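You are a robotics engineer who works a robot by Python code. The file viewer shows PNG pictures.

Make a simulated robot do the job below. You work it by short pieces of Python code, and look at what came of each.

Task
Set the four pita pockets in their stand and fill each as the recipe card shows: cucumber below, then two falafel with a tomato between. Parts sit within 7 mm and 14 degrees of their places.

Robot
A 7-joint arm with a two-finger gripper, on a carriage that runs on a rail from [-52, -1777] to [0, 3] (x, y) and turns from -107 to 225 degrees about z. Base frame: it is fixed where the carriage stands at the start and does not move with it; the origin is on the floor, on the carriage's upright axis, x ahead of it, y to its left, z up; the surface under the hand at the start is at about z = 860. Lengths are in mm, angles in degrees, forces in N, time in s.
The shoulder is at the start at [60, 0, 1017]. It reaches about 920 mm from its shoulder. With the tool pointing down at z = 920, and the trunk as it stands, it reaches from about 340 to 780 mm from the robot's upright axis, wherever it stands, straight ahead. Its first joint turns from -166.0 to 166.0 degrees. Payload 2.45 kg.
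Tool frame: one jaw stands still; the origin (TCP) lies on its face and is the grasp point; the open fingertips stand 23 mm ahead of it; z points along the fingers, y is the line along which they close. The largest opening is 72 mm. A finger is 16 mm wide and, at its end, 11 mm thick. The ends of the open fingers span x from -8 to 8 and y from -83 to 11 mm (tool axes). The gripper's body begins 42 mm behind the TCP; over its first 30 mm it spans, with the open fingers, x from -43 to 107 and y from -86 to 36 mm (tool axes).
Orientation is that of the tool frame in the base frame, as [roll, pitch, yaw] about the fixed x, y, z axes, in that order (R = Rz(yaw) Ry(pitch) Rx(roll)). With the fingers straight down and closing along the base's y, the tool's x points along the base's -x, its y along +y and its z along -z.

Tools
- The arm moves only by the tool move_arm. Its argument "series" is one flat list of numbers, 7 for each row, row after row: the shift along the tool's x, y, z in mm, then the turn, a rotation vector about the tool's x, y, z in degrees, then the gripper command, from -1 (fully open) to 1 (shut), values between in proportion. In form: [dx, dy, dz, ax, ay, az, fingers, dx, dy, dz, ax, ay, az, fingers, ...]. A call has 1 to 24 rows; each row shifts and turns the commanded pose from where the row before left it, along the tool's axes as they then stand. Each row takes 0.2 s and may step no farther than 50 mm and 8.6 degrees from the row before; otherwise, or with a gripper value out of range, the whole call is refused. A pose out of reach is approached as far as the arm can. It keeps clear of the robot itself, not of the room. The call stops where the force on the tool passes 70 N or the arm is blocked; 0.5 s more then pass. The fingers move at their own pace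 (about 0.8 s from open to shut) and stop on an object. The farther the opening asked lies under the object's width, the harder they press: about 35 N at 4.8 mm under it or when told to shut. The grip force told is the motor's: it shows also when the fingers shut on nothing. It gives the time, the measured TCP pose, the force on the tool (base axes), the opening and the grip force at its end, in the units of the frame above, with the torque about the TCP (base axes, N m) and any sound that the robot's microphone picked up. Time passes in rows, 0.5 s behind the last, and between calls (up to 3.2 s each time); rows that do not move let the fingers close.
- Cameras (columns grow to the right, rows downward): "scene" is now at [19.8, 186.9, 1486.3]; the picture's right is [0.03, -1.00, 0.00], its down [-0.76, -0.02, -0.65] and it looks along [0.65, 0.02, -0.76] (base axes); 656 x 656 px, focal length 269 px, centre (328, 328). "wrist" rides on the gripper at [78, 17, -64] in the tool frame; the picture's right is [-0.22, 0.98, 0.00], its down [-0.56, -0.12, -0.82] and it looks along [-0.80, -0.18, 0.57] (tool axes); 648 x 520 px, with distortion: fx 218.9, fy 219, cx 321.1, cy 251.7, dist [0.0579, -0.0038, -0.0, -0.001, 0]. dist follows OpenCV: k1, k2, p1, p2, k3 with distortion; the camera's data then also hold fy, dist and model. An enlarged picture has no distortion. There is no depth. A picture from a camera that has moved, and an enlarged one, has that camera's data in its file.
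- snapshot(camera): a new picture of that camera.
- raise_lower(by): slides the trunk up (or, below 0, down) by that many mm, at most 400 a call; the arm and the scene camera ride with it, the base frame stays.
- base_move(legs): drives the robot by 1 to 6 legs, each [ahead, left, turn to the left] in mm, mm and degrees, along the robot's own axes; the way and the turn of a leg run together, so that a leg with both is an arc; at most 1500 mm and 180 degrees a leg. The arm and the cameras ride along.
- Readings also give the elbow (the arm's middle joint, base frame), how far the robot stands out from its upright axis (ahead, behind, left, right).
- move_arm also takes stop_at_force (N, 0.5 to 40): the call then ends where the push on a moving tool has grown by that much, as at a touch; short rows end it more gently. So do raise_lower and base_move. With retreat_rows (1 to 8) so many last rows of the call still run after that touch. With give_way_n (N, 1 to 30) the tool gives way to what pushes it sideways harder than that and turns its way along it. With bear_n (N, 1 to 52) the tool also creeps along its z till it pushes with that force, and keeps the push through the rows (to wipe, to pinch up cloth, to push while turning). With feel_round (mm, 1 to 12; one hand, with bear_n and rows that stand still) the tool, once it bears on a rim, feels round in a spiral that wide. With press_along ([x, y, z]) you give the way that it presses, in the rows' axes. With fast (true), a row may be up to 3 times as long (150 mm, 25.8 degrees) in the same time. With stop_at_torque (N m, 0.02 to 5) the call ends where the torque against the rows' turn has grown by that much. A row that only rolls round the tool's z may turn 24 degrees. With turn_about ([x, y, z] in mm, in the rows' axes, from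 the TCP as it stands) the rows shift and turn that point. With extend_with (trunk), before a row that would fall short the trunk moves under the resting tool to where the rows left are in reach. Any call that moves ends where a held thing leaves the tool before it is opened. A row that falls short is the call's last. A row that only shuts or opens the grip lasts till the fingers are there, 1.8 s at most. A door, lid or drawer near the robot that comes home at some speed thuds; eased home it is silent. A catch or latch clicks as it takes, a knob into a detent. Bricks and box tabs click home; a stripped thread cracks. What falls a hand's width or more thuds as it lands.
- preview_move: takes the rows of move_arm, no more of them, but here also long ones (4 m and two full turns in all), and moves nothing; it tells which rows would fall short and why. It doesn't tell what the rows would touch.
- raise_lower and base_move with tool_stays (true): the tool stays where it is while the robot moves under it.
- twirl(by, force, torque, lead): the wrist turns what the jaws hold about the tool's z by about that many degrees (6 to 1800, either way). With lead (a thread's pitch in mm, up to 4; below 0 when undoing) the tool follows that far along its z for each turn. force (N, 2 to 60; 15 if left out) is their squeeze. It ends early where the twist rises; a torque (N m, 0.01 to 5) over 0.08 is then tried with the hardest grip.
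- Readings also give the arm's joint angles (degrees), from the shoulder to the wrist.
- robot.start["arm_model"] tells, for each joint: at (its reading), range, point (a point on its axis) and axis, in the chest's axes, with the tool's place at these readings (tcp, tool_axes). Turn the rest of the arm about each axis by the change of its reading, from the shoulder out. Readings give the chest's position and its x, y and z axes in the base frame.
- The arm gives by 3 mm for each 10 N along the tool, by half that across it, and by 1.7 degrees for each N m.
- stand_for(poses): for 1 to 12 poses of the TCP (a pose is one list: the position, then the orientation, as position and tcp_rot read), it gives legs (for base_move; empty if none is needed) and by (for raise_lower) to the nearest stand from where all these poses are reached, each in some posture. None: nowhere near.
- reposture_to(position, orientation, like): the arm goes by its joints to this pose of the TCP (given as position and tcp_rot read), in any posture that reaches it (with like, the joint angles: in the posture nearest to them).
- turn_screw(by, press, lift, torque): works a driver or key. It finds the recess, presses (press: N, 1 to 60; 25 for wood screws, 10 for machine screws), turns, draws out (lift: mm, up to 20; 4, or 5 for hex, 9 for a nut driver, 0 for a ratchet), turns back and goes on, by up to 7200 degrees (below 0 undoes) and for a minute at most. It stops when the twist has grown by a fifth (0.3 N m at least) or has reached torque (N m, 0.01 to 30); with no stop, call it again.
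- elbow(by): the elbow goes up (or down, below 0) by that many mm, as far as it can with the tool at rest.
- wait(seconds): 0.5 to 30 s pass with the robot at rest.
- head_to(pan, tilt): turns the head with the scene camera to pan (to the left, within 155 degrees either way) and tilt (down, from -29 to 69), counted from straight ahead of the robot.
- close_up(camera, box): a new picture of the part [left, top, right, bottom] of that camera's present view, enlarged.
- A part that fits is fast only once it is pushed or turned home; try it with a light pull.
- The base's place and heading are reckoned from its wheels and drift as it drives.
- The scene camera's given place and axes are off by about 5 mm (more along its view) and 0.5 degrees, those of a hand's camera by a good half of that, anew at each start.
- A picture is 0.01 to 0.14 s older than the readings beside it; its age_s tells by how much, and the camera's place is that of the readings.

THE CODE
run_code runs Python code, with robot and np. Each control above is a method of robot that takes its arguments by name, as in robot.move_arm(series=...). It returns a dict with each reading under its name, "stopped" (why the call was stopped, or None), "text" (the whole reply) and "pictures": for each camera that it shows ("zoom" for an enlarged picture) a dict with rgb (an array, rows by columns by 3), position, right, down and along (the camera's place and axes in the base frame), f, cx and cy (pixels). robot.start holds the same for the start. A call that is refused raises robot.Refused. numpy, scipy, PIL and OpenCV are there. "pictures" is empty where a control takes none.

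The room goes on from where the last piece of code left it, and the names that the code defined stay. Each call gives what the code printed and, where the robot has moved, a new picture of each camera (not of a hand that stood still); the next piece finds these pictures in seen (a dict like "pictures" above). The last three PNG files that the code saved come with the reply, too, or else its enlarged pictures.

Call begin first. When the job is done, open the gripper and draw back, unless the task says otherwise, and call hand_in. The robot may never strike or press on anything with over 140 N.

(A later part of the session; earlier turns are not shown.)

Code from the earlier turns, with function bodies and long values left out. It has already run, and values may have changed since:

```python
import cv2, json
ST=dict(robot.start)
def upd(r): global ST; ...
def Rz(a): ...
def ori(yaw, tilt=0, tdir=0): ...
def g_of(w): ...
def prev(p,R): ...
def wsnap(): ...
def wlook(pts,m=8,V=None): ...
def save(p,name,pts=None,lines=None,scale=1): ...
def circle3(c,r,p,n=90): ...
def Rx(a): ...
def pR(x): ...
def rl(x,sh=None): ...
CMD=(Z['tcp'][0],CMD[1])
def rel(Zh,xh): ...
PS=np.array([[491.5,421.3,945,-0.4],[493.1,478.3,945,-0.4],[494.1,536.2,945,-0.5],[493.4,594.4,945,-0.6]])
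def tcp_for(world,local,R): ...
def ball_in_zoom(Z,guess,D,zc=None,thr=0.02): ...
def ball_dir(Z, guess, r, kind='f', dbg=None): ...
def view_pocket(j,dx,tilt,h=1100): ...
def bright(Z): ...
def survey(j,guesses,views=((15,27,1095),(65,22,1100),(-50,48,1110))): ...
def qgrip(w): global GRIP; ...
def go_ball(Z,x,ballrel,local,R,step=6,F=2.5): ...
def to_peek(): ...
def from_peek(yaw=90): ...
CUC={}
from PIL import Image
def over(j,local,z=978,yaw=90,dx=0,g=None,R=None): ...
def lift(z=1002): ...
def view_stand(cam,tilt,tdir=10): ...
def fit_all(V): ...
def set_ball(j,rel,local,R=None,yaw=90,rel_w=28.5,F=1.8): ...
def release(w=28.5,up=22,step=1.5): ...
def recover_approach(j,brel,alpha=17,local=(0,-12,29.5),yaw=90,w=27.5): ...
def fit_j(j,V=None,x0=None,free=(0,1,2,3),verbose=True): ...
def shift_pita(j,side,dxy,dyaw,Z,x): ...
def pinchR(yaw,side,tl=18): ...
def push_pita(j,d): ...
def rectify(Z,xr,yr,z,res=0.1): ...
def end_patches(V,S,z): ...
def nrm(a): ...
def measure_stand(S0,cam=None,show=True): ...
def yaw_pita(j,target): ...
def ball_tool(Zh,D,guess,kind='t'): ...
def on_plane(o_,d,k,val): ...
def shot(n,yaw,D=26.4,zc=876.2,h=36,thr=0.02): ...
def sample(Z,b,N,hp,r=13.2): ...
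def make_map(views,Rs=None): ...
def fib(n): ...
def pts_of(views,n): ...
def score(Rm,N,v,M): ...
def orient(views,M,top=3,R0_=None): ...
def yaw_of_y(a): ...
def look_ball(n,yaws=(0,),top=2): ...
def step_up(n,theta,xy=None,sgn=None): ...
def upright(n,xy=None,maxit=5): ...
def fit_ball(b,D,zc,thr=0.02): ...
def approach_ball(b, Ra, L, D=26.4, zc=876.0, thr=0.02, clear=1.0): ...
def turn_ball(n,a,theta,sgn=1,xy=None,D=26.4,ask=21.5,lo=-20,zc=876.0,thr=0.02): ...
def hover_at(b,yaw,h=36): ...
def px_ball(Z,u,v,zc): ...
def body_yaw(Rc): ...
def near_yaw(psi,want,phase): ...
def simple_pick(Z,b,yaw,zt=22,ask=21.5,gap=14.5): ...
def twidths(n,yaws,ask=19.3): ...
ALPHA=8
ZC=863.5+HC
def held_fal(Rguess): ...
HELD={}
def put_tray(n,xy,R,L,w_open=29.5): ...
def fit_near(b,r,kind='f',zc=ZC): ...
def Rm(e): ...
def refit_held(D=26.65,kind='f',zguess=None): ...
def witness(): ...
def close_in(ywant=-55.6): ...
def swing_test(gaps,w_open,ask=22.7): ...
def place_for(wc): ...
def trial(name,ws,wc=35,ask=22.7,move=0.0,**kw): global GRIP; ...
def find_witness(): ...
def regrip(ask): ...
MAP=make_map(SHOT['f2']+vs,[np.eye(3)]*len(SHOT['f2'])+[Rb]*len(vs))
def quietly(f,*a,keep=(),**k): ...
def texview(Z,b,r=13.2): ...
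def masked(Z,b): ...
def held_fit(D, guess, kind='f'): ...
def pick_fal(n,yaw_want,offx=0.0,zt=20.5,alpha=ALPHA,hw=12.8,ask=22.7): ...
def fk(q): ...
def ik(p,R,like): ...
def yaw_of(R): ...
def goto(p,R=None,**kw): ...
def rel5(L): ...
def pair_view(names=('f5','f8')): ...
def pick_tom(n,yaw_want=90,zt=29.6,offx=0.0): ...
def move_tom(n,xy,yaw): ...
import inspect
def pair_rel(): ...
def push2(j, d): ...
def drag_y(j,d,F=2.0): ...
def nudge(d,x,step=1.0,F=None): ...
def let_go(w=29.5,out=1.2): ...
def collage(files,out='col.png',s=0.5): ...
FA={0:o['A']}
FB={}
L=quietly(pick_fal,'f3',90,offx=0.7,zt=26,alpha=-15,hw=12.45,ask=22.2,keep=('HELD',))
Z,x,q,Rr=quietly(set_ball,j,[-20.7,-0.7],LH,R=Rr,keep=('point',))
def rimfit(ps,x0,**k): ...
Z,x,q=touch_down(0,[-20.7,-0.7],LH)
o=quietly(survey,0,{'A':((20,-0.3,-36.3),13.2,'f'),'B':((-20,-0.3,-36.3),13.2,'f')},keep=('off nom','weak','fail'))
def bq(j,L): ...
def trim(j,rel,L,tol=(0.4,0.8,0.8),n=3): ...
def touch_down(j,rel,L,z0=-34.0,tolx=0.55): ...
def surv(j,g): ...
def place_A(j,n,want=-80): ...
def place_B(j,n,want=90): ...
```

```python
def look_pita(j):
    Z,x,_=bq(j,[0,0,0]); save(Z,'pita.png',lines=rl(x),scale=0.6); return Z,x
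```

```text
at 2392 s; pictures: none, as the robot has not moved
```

```python
def tom_mask(Z,k=9):
    a=cv2.GaussianBlur(Z['rgb'].astype(np.float32),(0,0),1.2); red=(a[...,0]-a[...,1])/(a.sum(2)+10)
    t=cv2.morphologyEx((red>0.29).astype(np.uint8),cv2.MORPH_OPEN,np.ones((7,7)))
    if t.sum()>500:
        n,lab,st,c=cv2.connectedComponentsWithStats(t); out=np.zeros_like(t)
        for i in range(1,n):
            if st[i,4]>500: cv2.fillConvexPoly(out,cv2.convexHull(np.argwhere(lab==i)[:,::-1].astype(np.int32)),1)
        t=out
    return cv2.dilate(t,np.ones((k,k)))
s1=inspect.getsource(ball_in_zoom).replace("    m=cv2.morphologyEx(m,","    tm=tom_mask(Z)*(thr<0.1); m[tm>0]=0; Z['mask']=(1-tm).astype(np.uint8)\n    m=cv2.morphologyEx(m,").replace("d,am,q=cone(rays(Z,max(cs,key=len)[:,0]))","C=max(cs,key=len)[:,0]; C=C[cv2.dilate(tm.astype(np.uint8),np.ones((15,15)))[C[:,1],C[:,0]]==0]; d,am,q=cone(rays(Z,C))")
s2=inspect.getsource(held_fit).replace("    m=cv2.morphologyEx(m.astype","    tm=(tom_mask(Zh)*(kind=='f')).astype(np.uint8); m=m&(tm==0)\n    m=cv2.morphologyEx(m.astype").replace("cv2.dilate(fmask(Zh),np.ones((9,9)))","cv2.dilate(np.maximum(fmask(Zh),cv2.dilate(tm,np.ones((7,7)))).astype(np.uint8),np.ones((9,9)))")
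_biz,_hf=ball_in_zoom,held_fit
exec(s1); exec(s2)
quietly(from_peek,0); p,Rc_=CMD
quietly(goto,[530,340,1010],Rc_,gain=0.15,quiet=True)
Z,b=shot('f8',0,zc=ZC); c,f,Rb=orient([(Z,b)],MAP,top=1); print(body_yaw(Rb),near_yaw(body_yaw(Rb),0,-9.5))
save(bright(Z),'a.png',lines=[circle3(b,13.3,Z)])
```

```text
ball [553.16 248.49 875.9 ] D 26.88 q 0.012
   corr 0.76 overlap 1.00 pole [0. 0. 1.] tilt 0 yaw -81
-81.17195120151355 -0.6719512015135507
at 2401 s; pictures: scene, wrist, a.png
```

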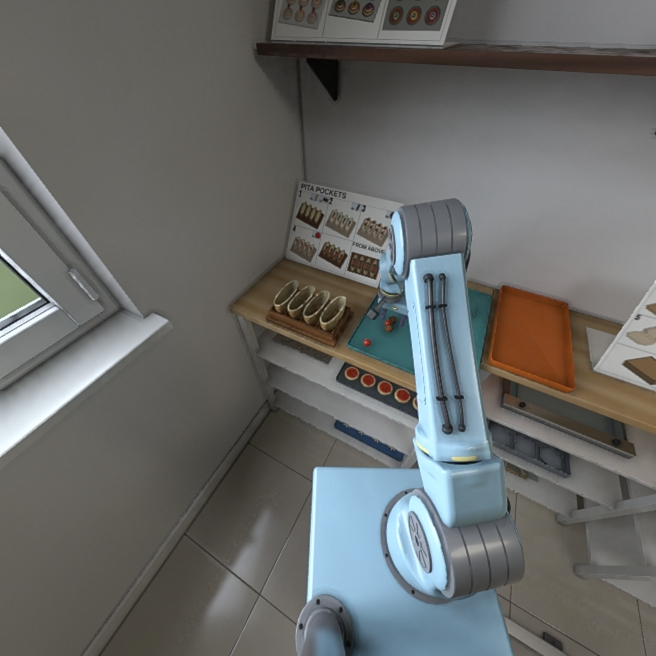

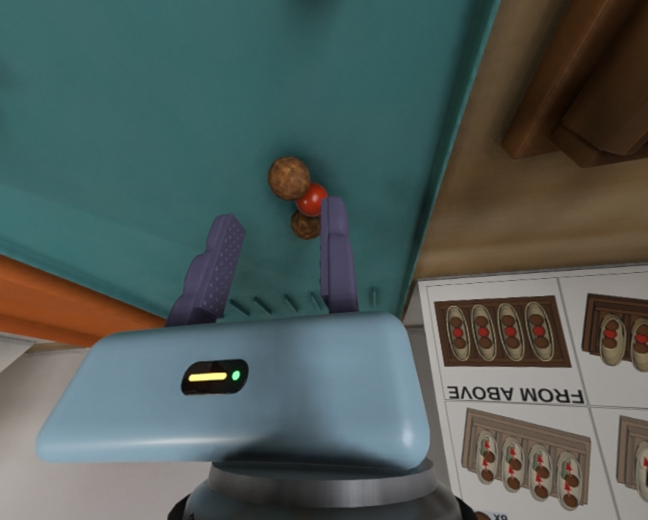

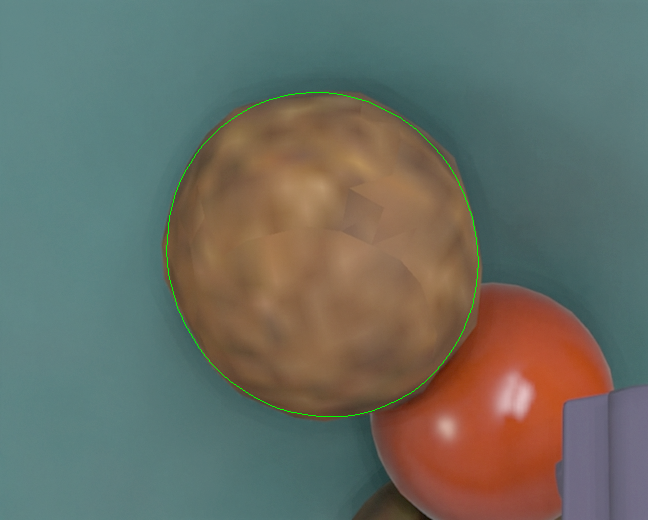

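```python
j=3
L=pick_fal('f8',0,offx=-0.7); L=np.array([L[0],-HELD['w']/2-0.1,L[2]]); LH=L
assert abs(HELD['lean']).max()<5 and abs(HELD['cy'])<6
Rr=ori(-90+PS[j,3]-HELD['cy'])@Rx(-ALPHA); rel=[CUC[j][0]+20.0,-0.5]
Z,x,q,Rr=quietly(set_ball,j,rel,L,R=Rr,keep=('point',)); print(ST['joint angles'])
Z,x,q=touch_down(j,rel,L); assert abs(q[0]-rel[0])<0.9 and q[2]<-35.2
let_go(); quietly(to_peek)
o=surv(j,{'A':((20,-0.5,-37),13.2,'f')}); FA[j]=o['A']
```

```text
ball [553.1  248.75 875.9 ] D 26.81 q 0.012
   corr 0.76 overlap 1.00 pole [0. 0. 1.] tilt 0 yaw -81
ball [553.63 249.23 875.9 ] D 26.95 q 0.008
ball [561.01 249.51 875.9 ] D 34.58 q 0.192
Traceback (most recent call last):
  File "code216", line 2, in <module>
    L=pick_fal('f8',0,offx=-0.7); L=np.array([L[0],-HELD['w']/2-0.1,L[2]]); LH=L
  File "code178", line 29, in pick_fal
    b,t=approach_ball(b,R,L,zc=ZC,clear=1.5)
        ~~~~~~~~~~~~~^^^^^^^^^^^^^^^^^^^^^^^
  File "code153", line 10, in approach_ball
    Z,b,q=fit_ball(b,D,zc,thr); adopt(Z); assert q<0.1; t=tcp_for(b,L,Ra)
                                                 ^^^^^
AssertionError
at 2405 s; pictures: scene, wrist, 3810_zoom.png, 3814_zoom.png, 3817_zoom.png
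```

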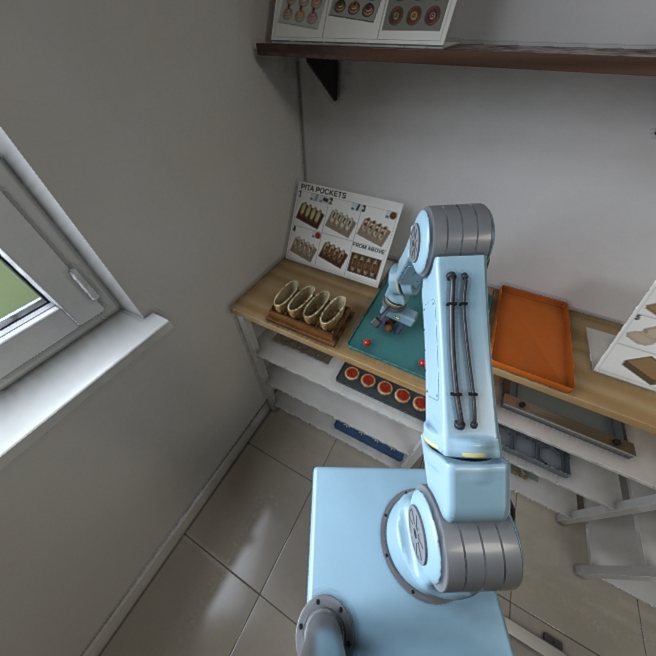

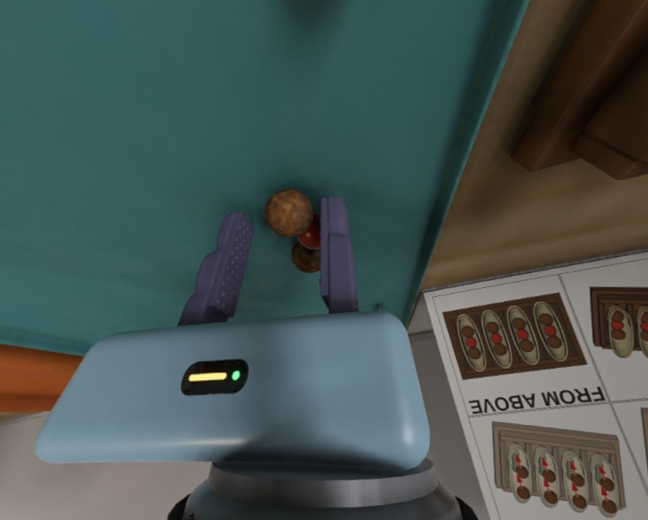

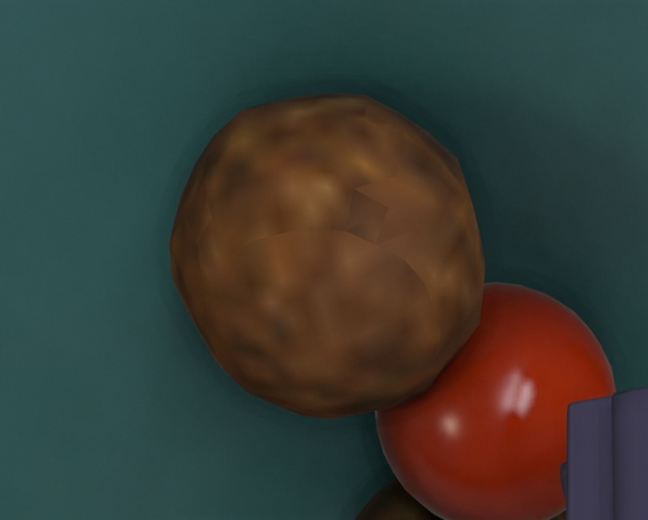

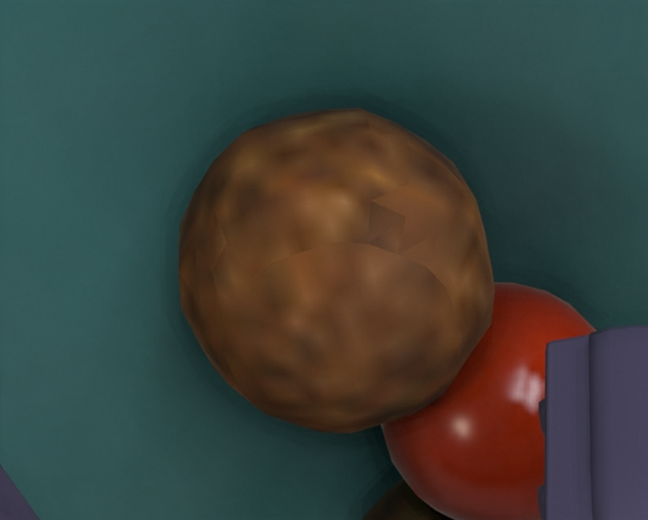

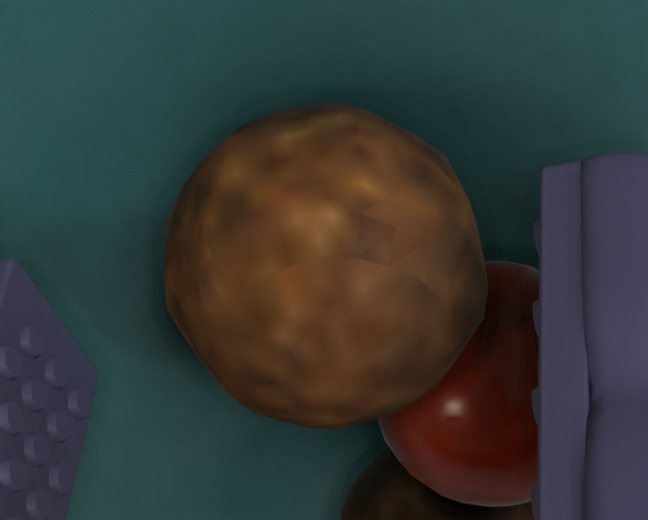

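```python
def tom_mask(Z,k=9):
    a=cv2.GaussianBlur(Z['rgb'].astype(np.float32),(0,0),1.5)
    t=cv2.morphologyEx(((a[...,1]<0.47*a[...,0])&(a[...,0]>15)).astype(np.uint8),cv2.MORPH_OPEN,np.ones((7,7)))
    n,lab,st,c=cv2.connectedComponentsWithStats(t); out=np.zeros_like(t)
    for i in range(1,n):
        if st[i,4]>500: cv2.fillConvexPoly(out,cv2.convexHull(np.argwhere(lab==i)[:,::-1].astype(np.int32)),1)
    return cv2.dilate(out,np.ones((k+4,k+4)))
Z,b,q=fit_ball(np.array([553.6,249.2,ZC]),26.4,ZC); assert q<0.05
quietly(goto,CMD[0]-CMD[1][:,2]*35,CMD[1],step=8,gain=0,quiet=True)
j=3
L=pick_fal('f8',0,offx=-0.7); L=np.array([L[0],-HELD['w']/2-0.1,L[2]]); LH=L
assert abs(HELD['lean']).max()<5 and abs(HELD['cy'])<6
Rr=ori(-90+PS[j,3]-HELD['cy'])@Rx(-ALPHA); rel=[CUC[j][0]+20.0,-0.5]
Z,x,q,Rr=quietly(set_ball,j,rel,L,R=Rr,keep=('point',)); print(ST['joint angles'])
Z,x,q=touch_down(j,rel,L); assert abs(q[0]-rel[0])<0.9 and q[2]<-35.2
let_go(); quietly(to_peek)
o=surv(j,{'A':((20,-0.5,-37),13.2,'f')}); FA[j]=o['A']
```

```text
ball [553.66 248.79 875.9 ] D 26.55 q 0.01
ball [551.96 250.7  875.9 ] D 26.44 q 0.012
   corr 0.75 overlap 1.00 pole [-0.  0.  1.] tilt 0 yaw -81
ball [552.36 249.27 875.9 ] D 26.94 q 0.008
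ball [553.45 249.61 875.9 ] D 26.61 q 0.01
pre [ -0.47 -14.16  20.23] size [ -0.17 -14.04  19.92] q 0.05
pre [ -0.94 -14.18  21.01] size [ -0.27 -13.93  20.32] q 0.06
pre [ -1.25 -13.69  21.09] size [ -0.34 -13.35  20.16] q 0.06
grip ask 22.7 -> 25.0 gf 18.5 F [0.1, 0.2, -0.2] None
HELD f8 w 25.0 gf 19.0 L [ -2.97 -12.19  21.09] z est [12.3 21.1] q 0.10 corr 0.57 lean x,y [ 7.3 -2.4] corner off 4.1
Traceback (most recent call last):
  File "code217", line 12, in <module>
    assert abs(HELD['lean']).max()<5 and abs(HELD['cy'])<6
           ^^^^^^^^^^^^^^^^^^^^^^^^^^^^^^^^^^^^^^^^^^^^^^^
AssertionError
at 2416 s; pictures: scene, wrist, h.png
```

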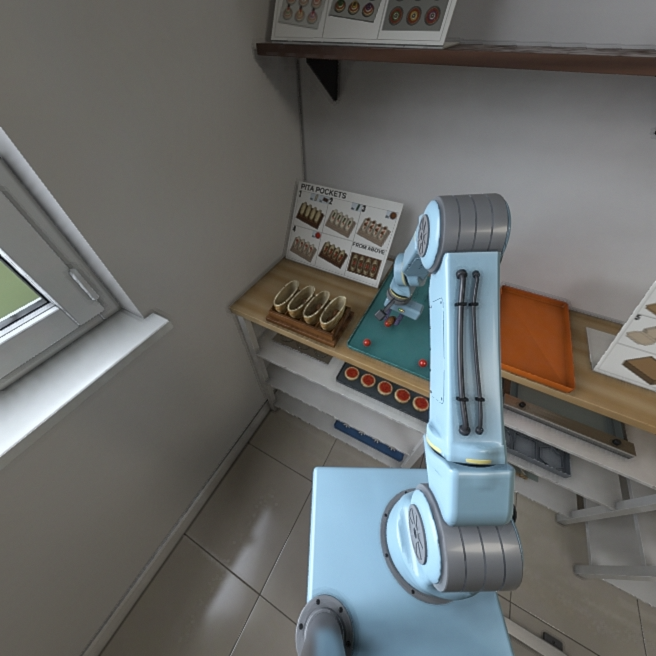

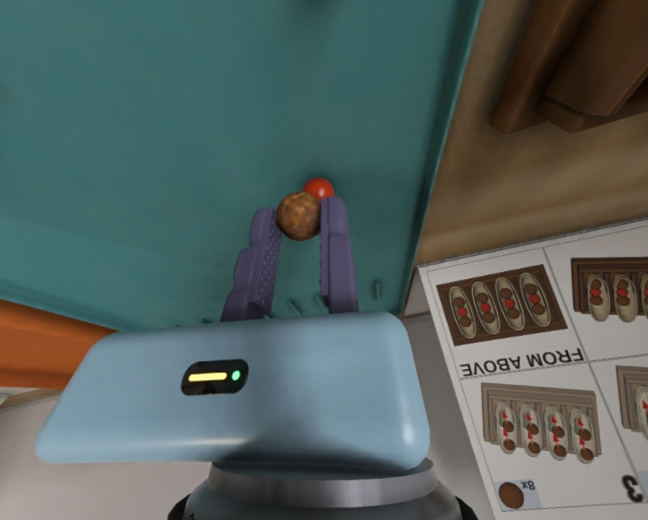

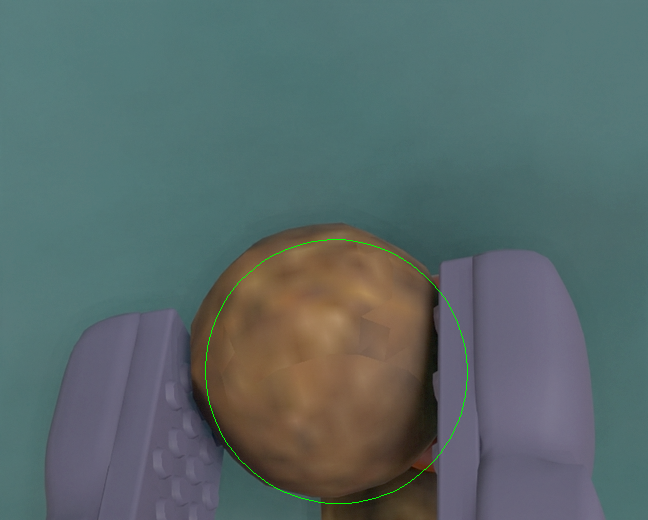

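```python
Rc_=CMD[1]
quietly(goto,CMD[0]+[0,-60,10],Rc_,step=15,gain=0.1,quiet=True)
Zh,o_,d,X,q=held_fit(26.65,[-0.7,-12.8,20.6]); p,Rt_=Zh['tcp']; Lh=on_plane(o_,d,2,(X[2]+20.6)/2)
c,f,Rh=orient([(masked(Zh,p+Rt_@Lh),p+Rt_@Lh)],MAP,top=1,R0_=Rz(-81)); yaw=-0.7
lean=np.degrees(np.arcsin([Rh[:,2]@ori(yaw)[:,0],Rh[:,2]@ori(yaw)[:,1]])); cy=near_yaw(body_yaw(Rh),yaw,-9.5)-yaw
print(X,Lh,q,lean,cy,ST['width']); save(bright(Zh),'h.png',lines=[circle3(p+Rt_@Lh,13.3,Zh)],scale=0.6)
```

```text
corr 0.59 overlap 0.96 pole [-0. -0.  1.] tilt 0 yaw -81
[ -0.78 -12.76  20.76] [ -0.7  -12.73  20.68] 0.008982482451167643 [ 0.03 -0.07] 0.2344967047438189 25.0
at 2417 s; pictures: scene, wrist, h.png
```

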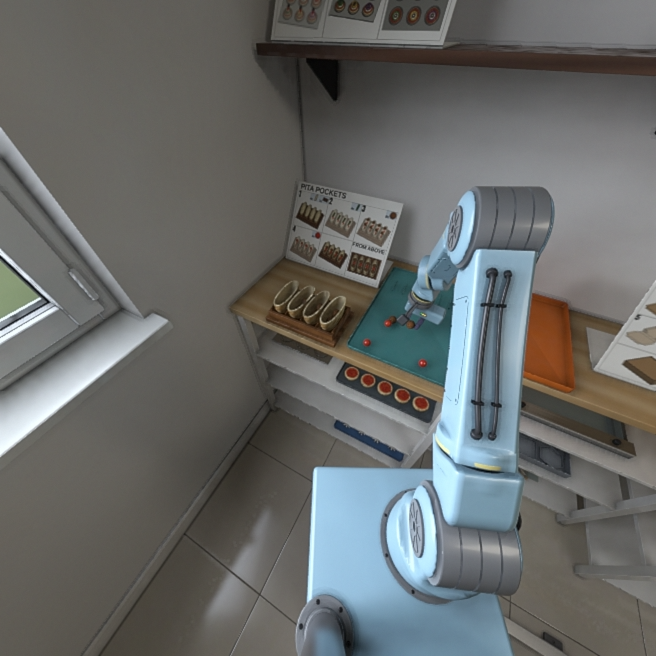

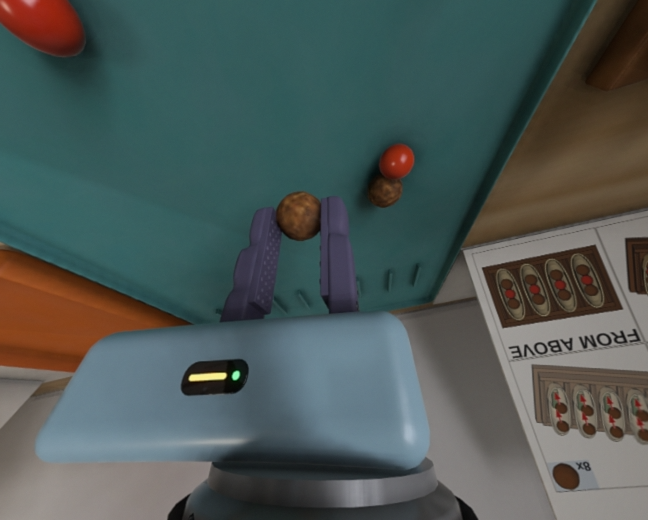

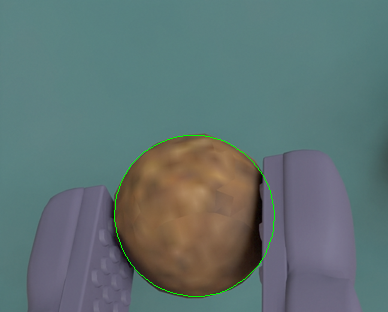

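```python
j=3; L=np.array([-0.7,-12.65,20.7]); LH=L
Rr=ori(-90+PS[j,3])@Rx(-ALPHA); rel=[CUC[j][0]+20.0,-0.5]
p,Rc_=CMD; quietly(goto,[p[0],p[1],1005],Rc_,step=25,gain=0.15,quiet=True); quietly(goto,[530,350,1005],Rr,gain=0.15,quiet=True); quietly(goto,[510,500,1005],Rr,gain=0.15,quiet=True)
for z in (1000,925):
    t=tcp_for(PS[j,:3]+[20,0,0],L,Rr); t[2]=z; s=prev(t,Rr); print(s[:300])
```

```text
every row is in reach
every row is in reach
at 2422 s; pictures: scene, wrist
```

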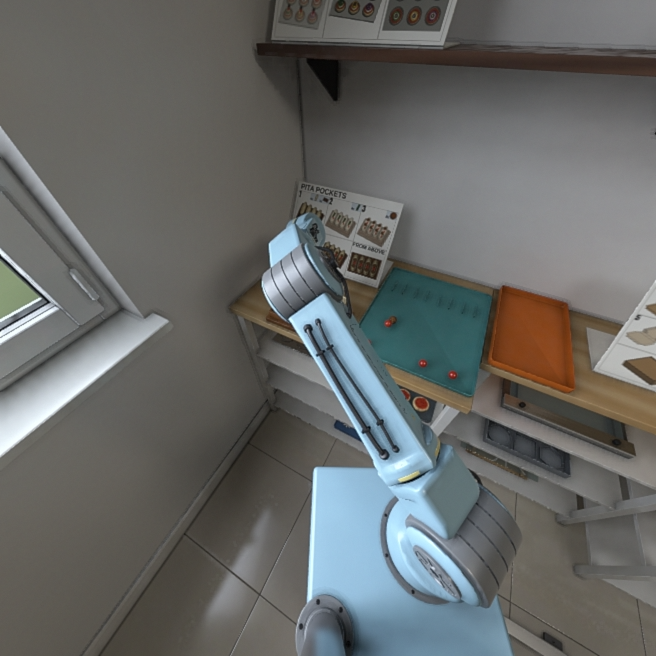

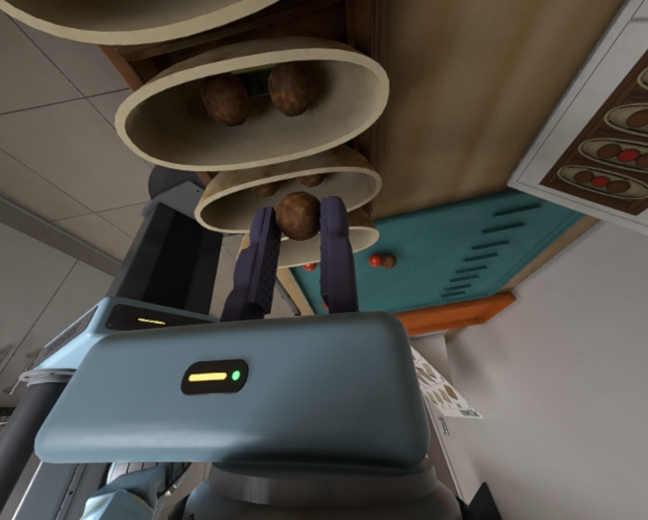

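```python
Z,x,q,Rr=quietly(set_ball,j,rel,L,R=Rr,keep=('point',)); print(ST['joint angles'])
Z,x,q=touch_down(j,rel,L); assert abs(q[0]-rel[0])<0.9 and q[2]<-35.2
let_go(); quietly(to_peek)
o=surv(j,{'A':((20,-0.5,-37),13.2,'f')}); FA[j]=o['A']
```

```text
point rel [ 17.16   0.33 -19.81]
   point rel [ 20.01  -1.96 -32.57]
[-37.7, 74.5, -41.0, 37.0, 10.9, 83.9, 105.3]
  at [ 20.01  -1.95 -32.57]
  at [ 20.35  -0.29 -33.41]
touch True [ 20.53  -0.26 -35.84] [-1.2, -0.1, 0.0]
A [ 19.98  -1.28 -36.96] [0.0, 0.1, 0.2] off nominal 6.7
at 2447 s; pictures: scene, wrist, col.png, z0.png, z1.png
```

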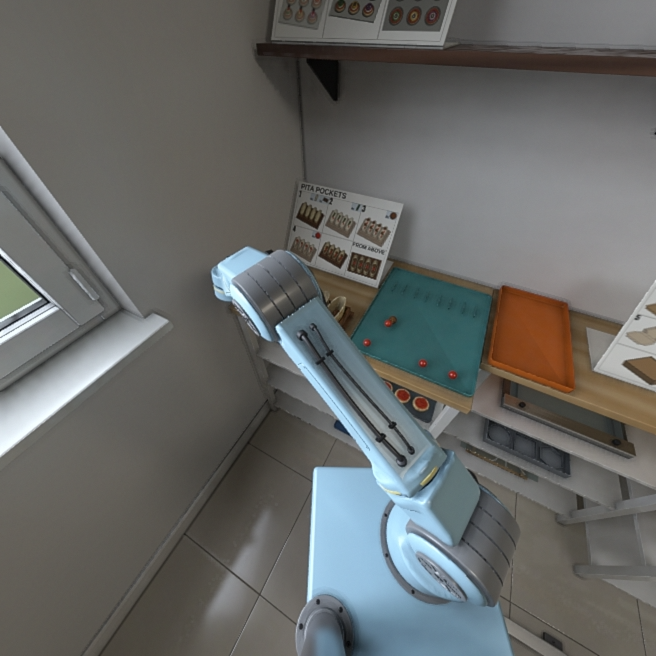

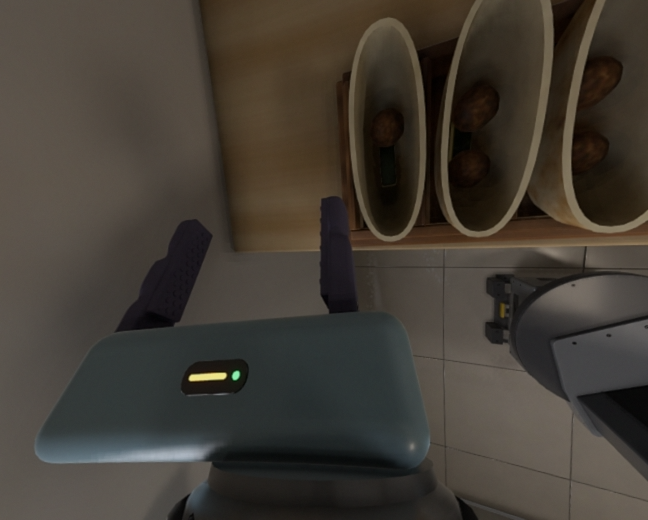

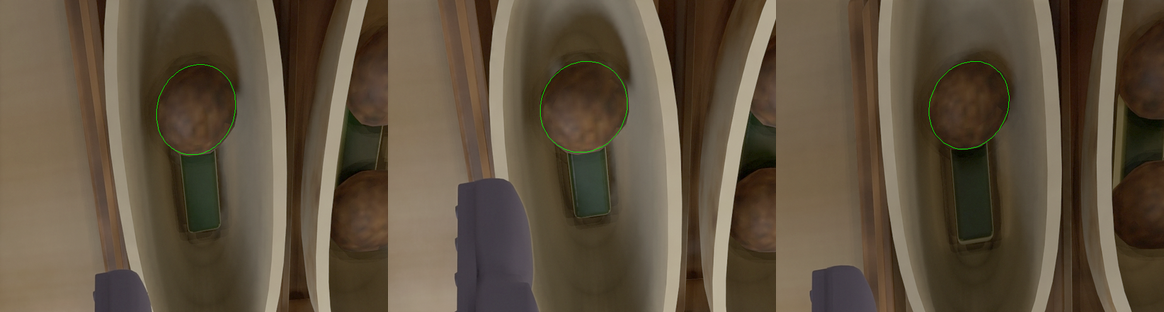

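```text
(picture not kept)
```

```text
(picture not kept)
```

```python
place_B(3,'f5',want=135)
```

```text
HELD f5 w 24.4 gf 16.0 L [  0.49 -12.55  26.12] z est [25.8 26.1] q 0.07 corr 0.64 lean x,y [ 1.4 -1. ] corner off -1.6
   point rel [-16.51   0.94 -19.58]
   point rel [-20.24  -0.82 -31.19]
  at [-20.24  -0.82 -31.19]
  at [-21.18  -0.19 -33.6 ]
  at [-19.82  -0.83 -33.99]
  at [-20.51  -1.1  -34.26]
touch True [-21.05  -1.14 -36.08] [-0.2, 0.5, 0.6]
A [ 20.01  -1.27 -36.76] [0.1, 0.1, 0.2] off nominal 6.6
B [-19.71  -0.5  -37.28] [0.1, 0.1, 0.1] off nominal 7.0
at 2487 s; pictures: scene, wrist, col.png, z0.png, z1.png
```

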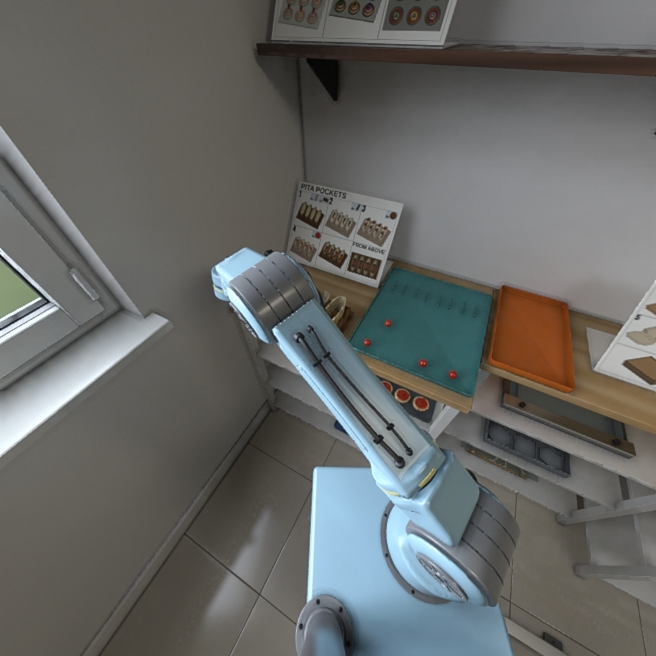

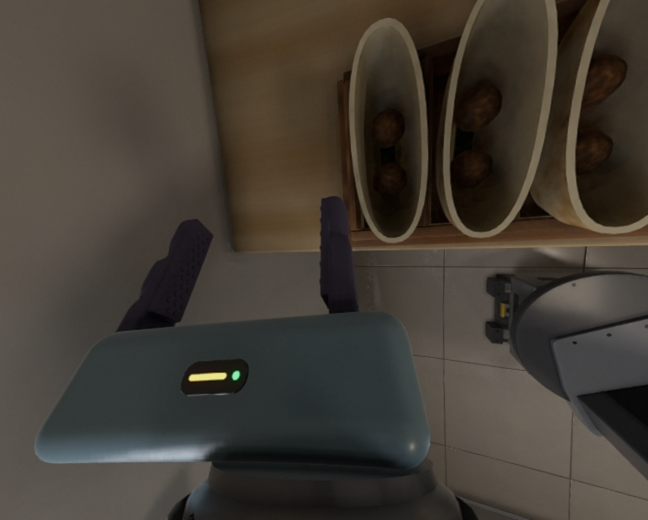

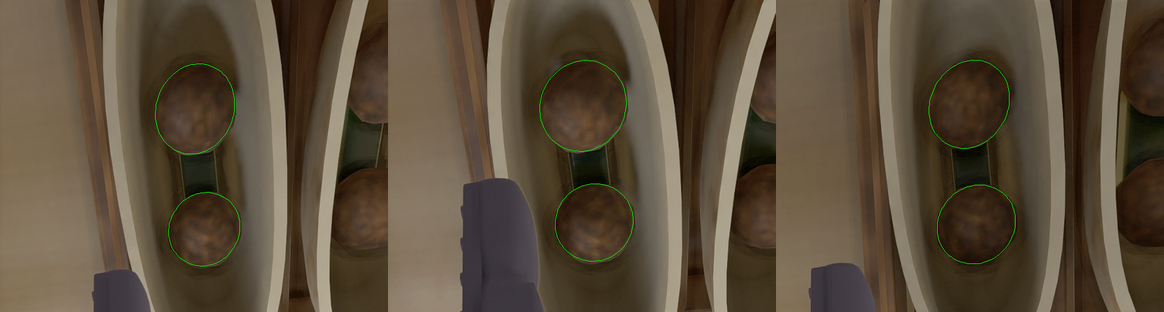

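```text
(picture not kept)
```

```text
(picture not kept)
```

```python
print(FA,FB)
quietly(from_peek,90)
X=quietly(pick_tom,'t1',90,zt=26.6,keep=('HELD',)); LT=np.array([X[0],-ST['width']/2,X[2]])
def tom_over(j,rel,L):
    Rr=ori(90+PS[j,3]); p,Rc_=CMD
    if p[1]<380:
        quietly(goto,[p[0],p[1],1005],Rc_,step=25,gain=0.15,quiet=True); quietly(goto,[510,350,1005],Rr,gain=0.15,quiet=True)
    Z,x=quietly(over,j,L,R=Rr,dx=rel[0],z=980)
    r=quietly(go_ball,Z,x,[rel[0],rel[1]*0.7,-14],L,Rr,step=6); assert not r['stopped']
    Z,x,q=bq(j,L); print('  at',q); r=nudge(np.array([rel[0],rel[1],-20.5])-q,x,step=2,F=2.5); assert not r['stopped']
    return trim(j,[rel[0],rel[1],-21.5],L,tol=(0.35,0.6,1.0),n=4)
Z,x,q=tom_over(0,[0.3,5.3],LT); print(ST['width'],ST['grasp_force'])
save(bright(Z),'pita.png',lines=rl(x))
```

```text
{0: array([ 19.91,  -0.74, -37.48]), 1: array([ 19.59,  -0.52, -37.04]), 2: array([ 19.45,  -1.56, -37.08]), 3: array([ 20.01,  -1.27, -36.76])} {0: array([-18.6 ,   0.04, -37.55]), 1: array([-20.04,  -1.29, -37.67]), 2: array([-20.55,  -0.74, -37.72]), 3: array([-19.71,  -0.5 , -37.28])}
HELD t1 w 20.8 gf 14.7 L [ -0.26 -10.69  27.17] q 0.01
  at [  0.18   3.51 -15.16]
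  at [  0.12   6.33 -21.02]
  at [  0.59   5.34 -21.5 ]
20.8 14.1
at 2509 s; pictures: scene, wrist, h.png, pita.png
```

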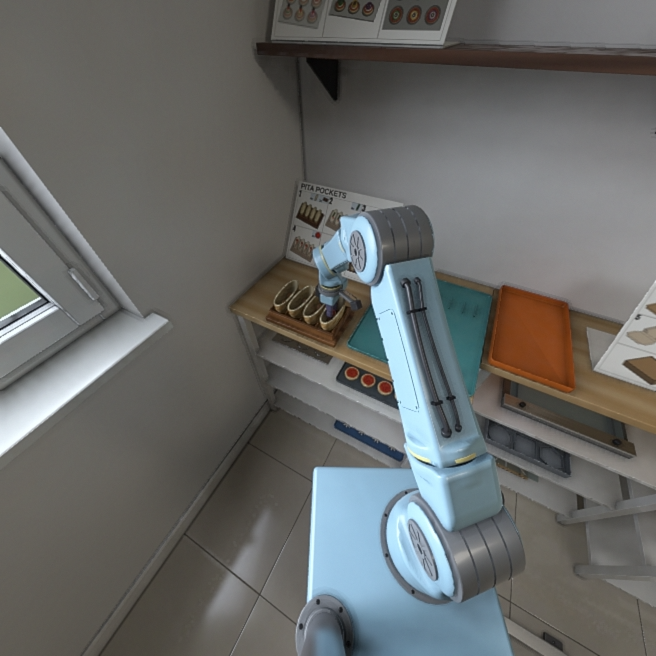

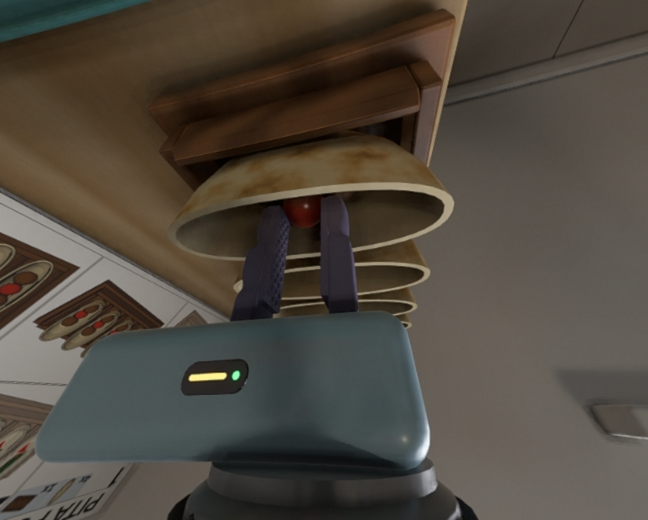

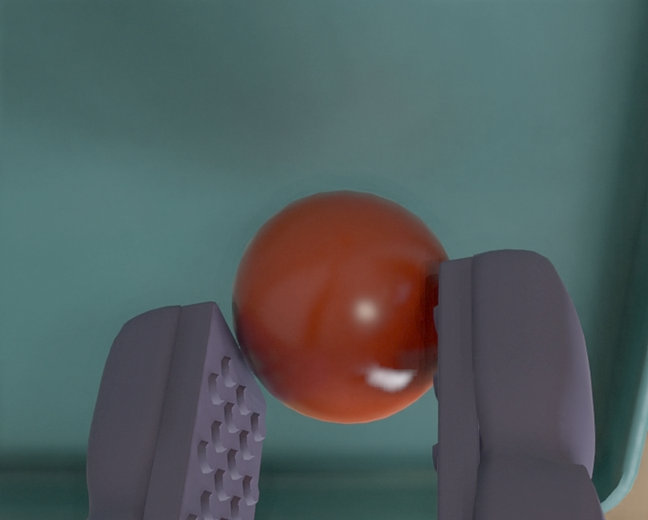

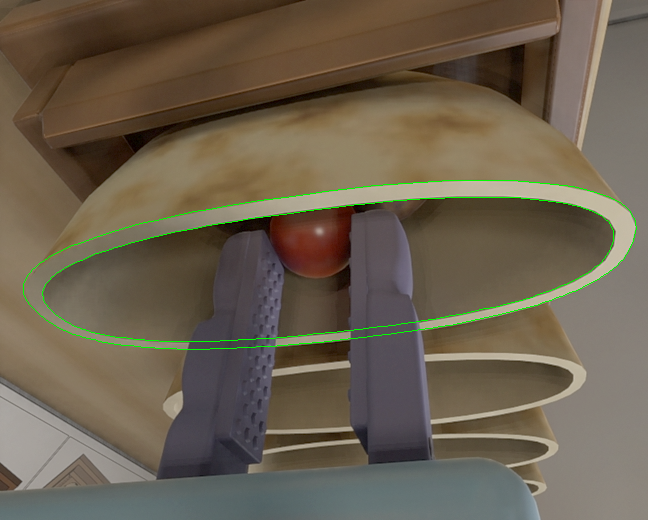

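```python
def fmean(): return np.array(upd(robot.wait(seconds=0.8))['wrist_force'])
f0=fmean(); print(f0)
r=nudge([-0.15,0,-2.5],x,step=0.6,F=1.5); Z,x,q=bq(0,LT); print(bool(r['stopped']),q,fmean())
if not r['stopped']:
    r=nudge([0,0,-4.5],x,step=0.4,F=1.5); Z,x,q=bq(0,LT); print(bool(r['stopped']),q,fmean())
print(ST['width'],ST['grasp_force']); save(bright(Z),'pita.png',lines=rl(x))
```

```text
[0.2 0.1 0.7]
False [  0.69   5.16 -23.55] [ 0.5  0.4 -0.1]
True [  0.76   5.22 -25.63] [ 0.3 -0.2  0.5]
20.8 14.0
at 2514 s; pictures: scene, wrist, pita.png
```

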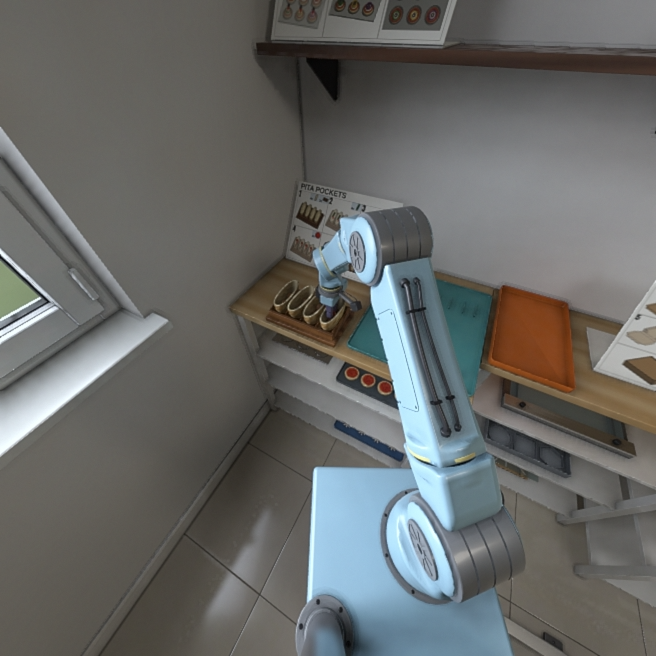

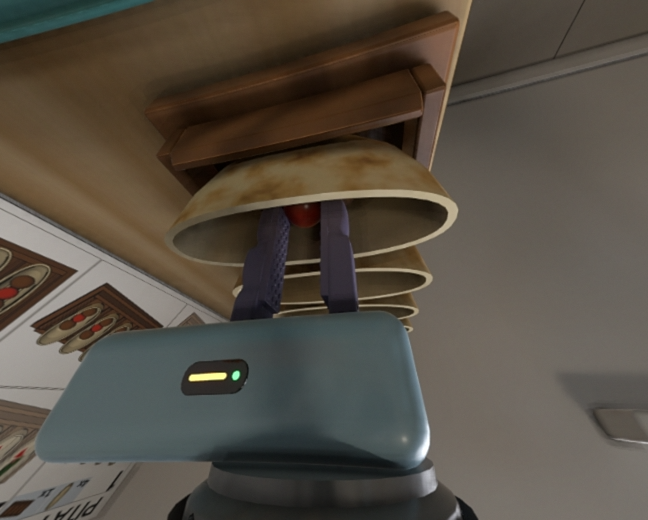

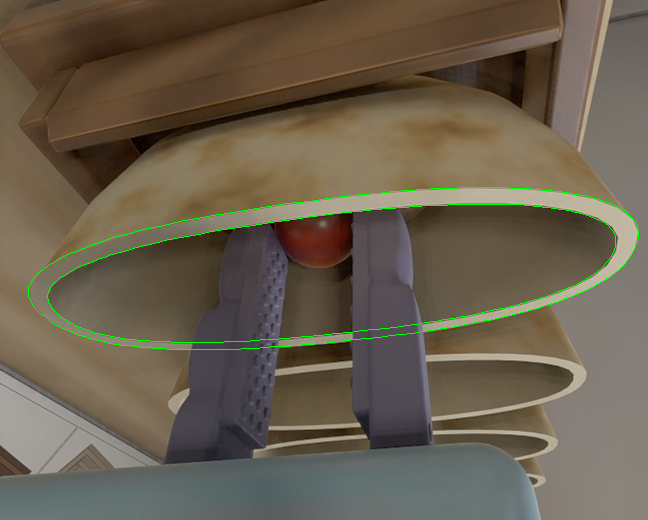

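```python
r=nudge([0,0,1.0],x,step=0.5); Z,x,q=bq(0,LT); print(q,fmean())
if q[2]<-25.0: nudge([0,0,0.5],x,step=0.5); Z,x,q=bq(0,LT); print(q)
qgrip(26); print(fmean())
nudge([-0.5,0,6],x,step=1.5); Z,x,q=bq(0,LT); save(bright(Z),'a.png')
quietly(lift); quietly(to_peek)
def surv3(j,tz=-27,keep=('off nom','weak','fail')):
    o=quietly(survey,j,{'A':(FA[j],13.2,'f'),'B':(FB[j],13.2,'f'),'T':((0,5,tz),11.5,'t')},keep=keep); return o
o=surv3(0)
```

```text
[  0.14   4.82 -24.96] [ 0.  -0.3 -0.9]
[-0.6  0.9 -0.5]
   weak A 0 (40, np.float64(13.3), 0.33)
   weak A 1 (30, np.float64(12.8), 0.53)
A [ 19.02   2.52 -49.65] [2.4, 2.4, 1.7] off nominal 16.5
B [-20.53  -0.88 -37.42] [0.1, 0.0, 0.0] off nominal 6.3
T [  3.68   4.82 -37.3 ] [0.2, 0.1, 0.1] off nominal 6.1
at 2526 s; pictures: scene, wrist, v0.png, v1.png, v2.png
```

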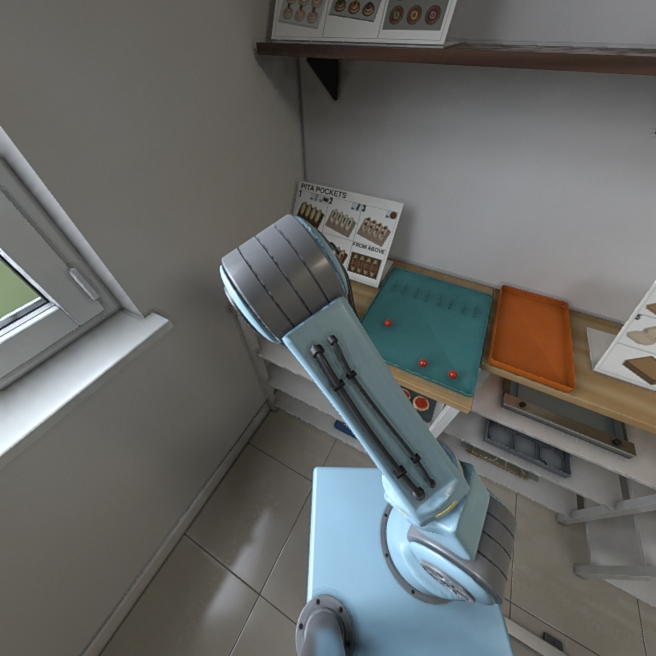

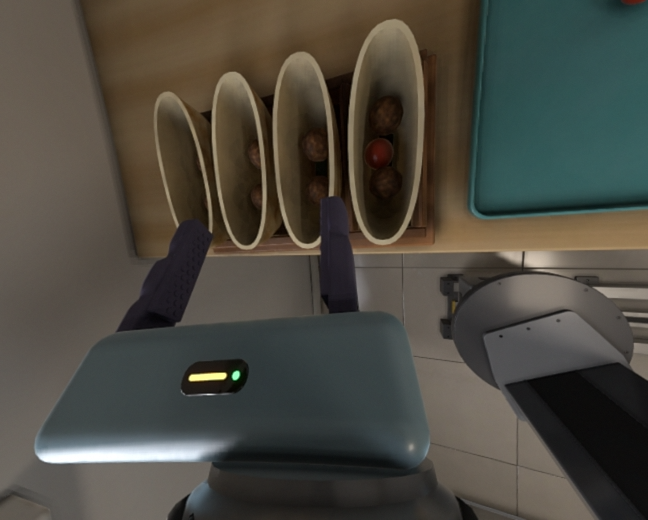

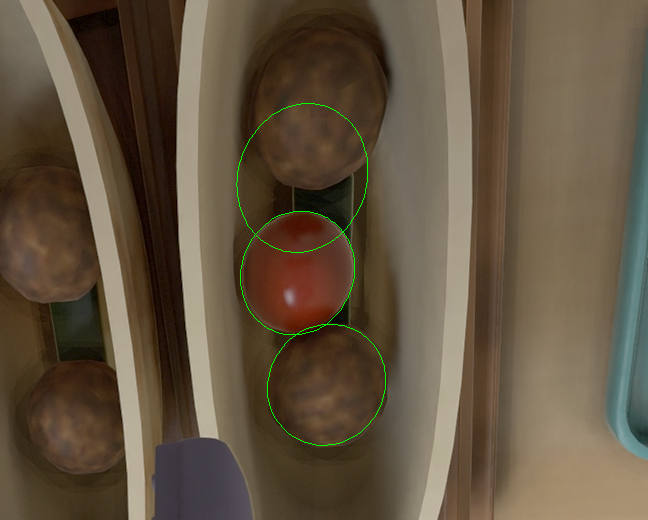

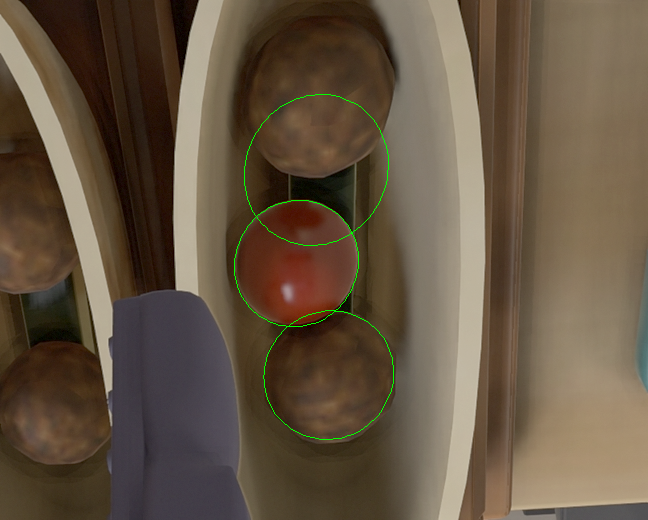

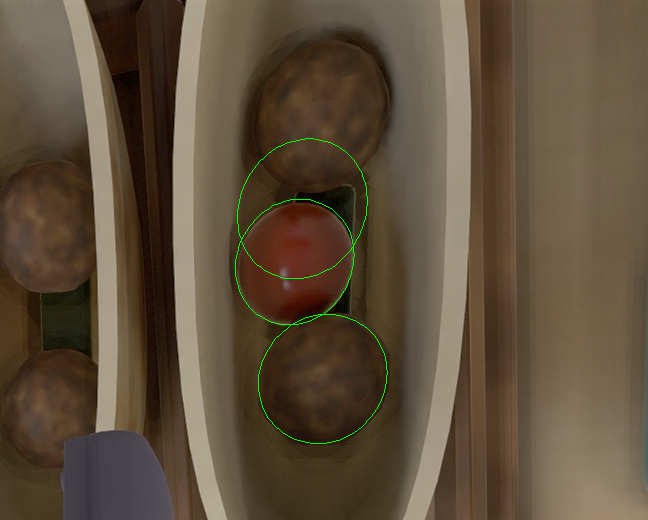

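```python
print(ST['joint angles'],ST['elbow'])
o=quietly(survey,0,{'A':((34,0,-41),13.2,'f'),'B':((-20.5,-0.9,-37.4),13.2,'f'),'T':((3.7,4.8,-37.3),11.5,'t')},keep=('off nom','weak','fail','cucumber'))
vs=[]
for dx,tl,h in ((-20,30,1075),(-55,48,1090)):
    Z,x=quietly(view_pocket,0,dx,tl,h); b=x[:3]+Rz(x[3])@o['B']; V=wsnap(); Zb=wlook(circle3(b,16,V),2,V); o_,d,g,info=ball_dir(Zb,b,13.3); vs.append((Zb,g))
c,f,Rb=orient(vs,MAP,top=2); print(near_yaw(body_yaw(Rb),0,-9.5))
save(bright(vs[0][0]),'a.png',scale=0.6)
for k in range(2): Image.new('RGB',(8,8)).save('z%d.png'%k)
```

```text
[-56.6, 39.5, -31.3, 112.7, -94.8, 19.4, -37.6] [116.7, 305.0, 1367.6]
   cucumber (array([-7.79, 18.96]), array([-5.81,  3.57]))
   cucumber (array([ 8.37, 17.71]), array([-6.54,  4.2 ]))
   cucumber (array([14.81, 18.86]), array([-6.18, -2.4 ]))
A [ 32.94   0.45 -41.92] [0.2, 0.2, 0.4] off nominal 9.5
B [-20.61  -0.89 -37.33] [0.1, 0.1, 0.0] off nominal 6.2
T [  3.58   4.79 -37.27] [0.2, 0.1, 0.1] off nominal 6.0
   corr 0.78 overlap 1.00 pole [0.01 0.   1.  ] tilt 1 yaw 98
-1.5619849869811304
at 2531 s; pictures: scene, wrist, a.png, z0.png, z1.png
```

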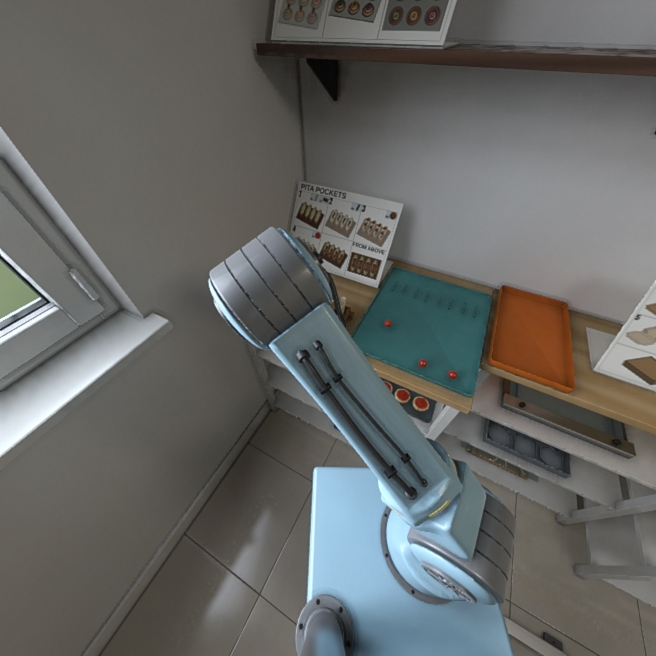

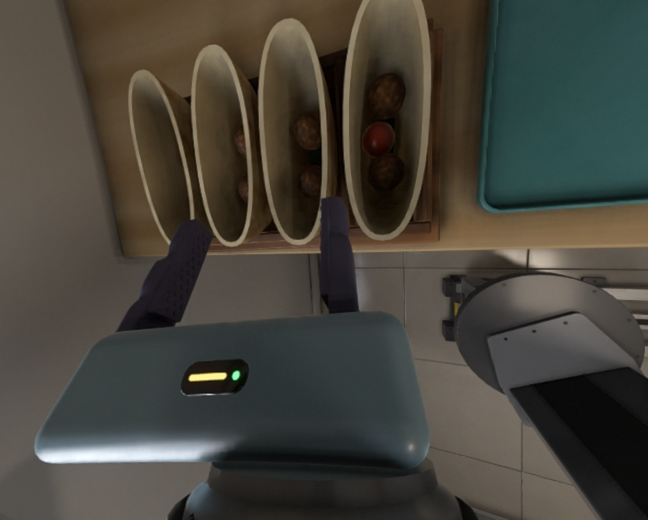

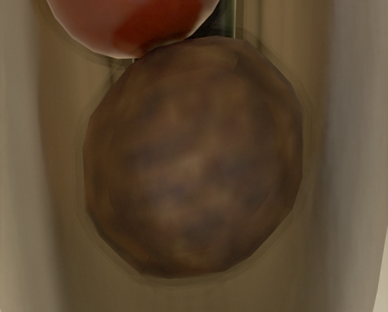

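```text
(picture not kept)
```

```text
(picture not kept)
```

```python
FB[0]=o['B']
def cap_touch(j,c,off):
    # closed fingertips come down on the top of the ball at c; off: the pair's middle relative to the ball
    Lt=np.array([0,-1.0,23.0]); Rr=ori(90+PS[j,3]); tgt=np.array([c[0]+off[0],c[1]+off[1]])
    Z,x=quietly(over,j,Lt,R=Rr,dx=tgt[0],z=975,g=g_of(2))
    r=quietly(go_ball,Z,x,[tgt[0],tgt[1],-15],Lt,Rr,step=6); assert not r['stopped']
    Z,x,q=quietly(trim,j,[tgt[0],tgt[1],-19.5],Lt,tol=(1,1,1),n=2)
    for m in range(3):
        r=nudge([0,0,-27-q[2]],x,step=0.4,F=1.5); Z,x,q=bq(j,Lt); f=fmean(); print('touch',bool(r['stopped']),q,f)
        if not r['stopped'] or f[2]>0.8 or m==1: break
    return Z,x,q,Lt
quietly(from_peek,90); print(ST['joint angles'],ST['elbow'])
Z,x,q,Lt=cap_touch(0,FB[0],(-4.5,0)); save(bright(Z),'a.png',scale=0.7)
```

```text
[-15.3, 39.0, 8.6, 86.5, -25.6, 53.4, -75.0] [268.1, 214.1, 1369.4]
touch True [-24.88  -0.85 -21.42] [ 0.3 -0.4  0.2]
touch True [-25.28  -1.16 -21.48] [-0.1 -0.1  0.5]
at 2544 s; pictures: scene, wrist, pita.png, a.png
```

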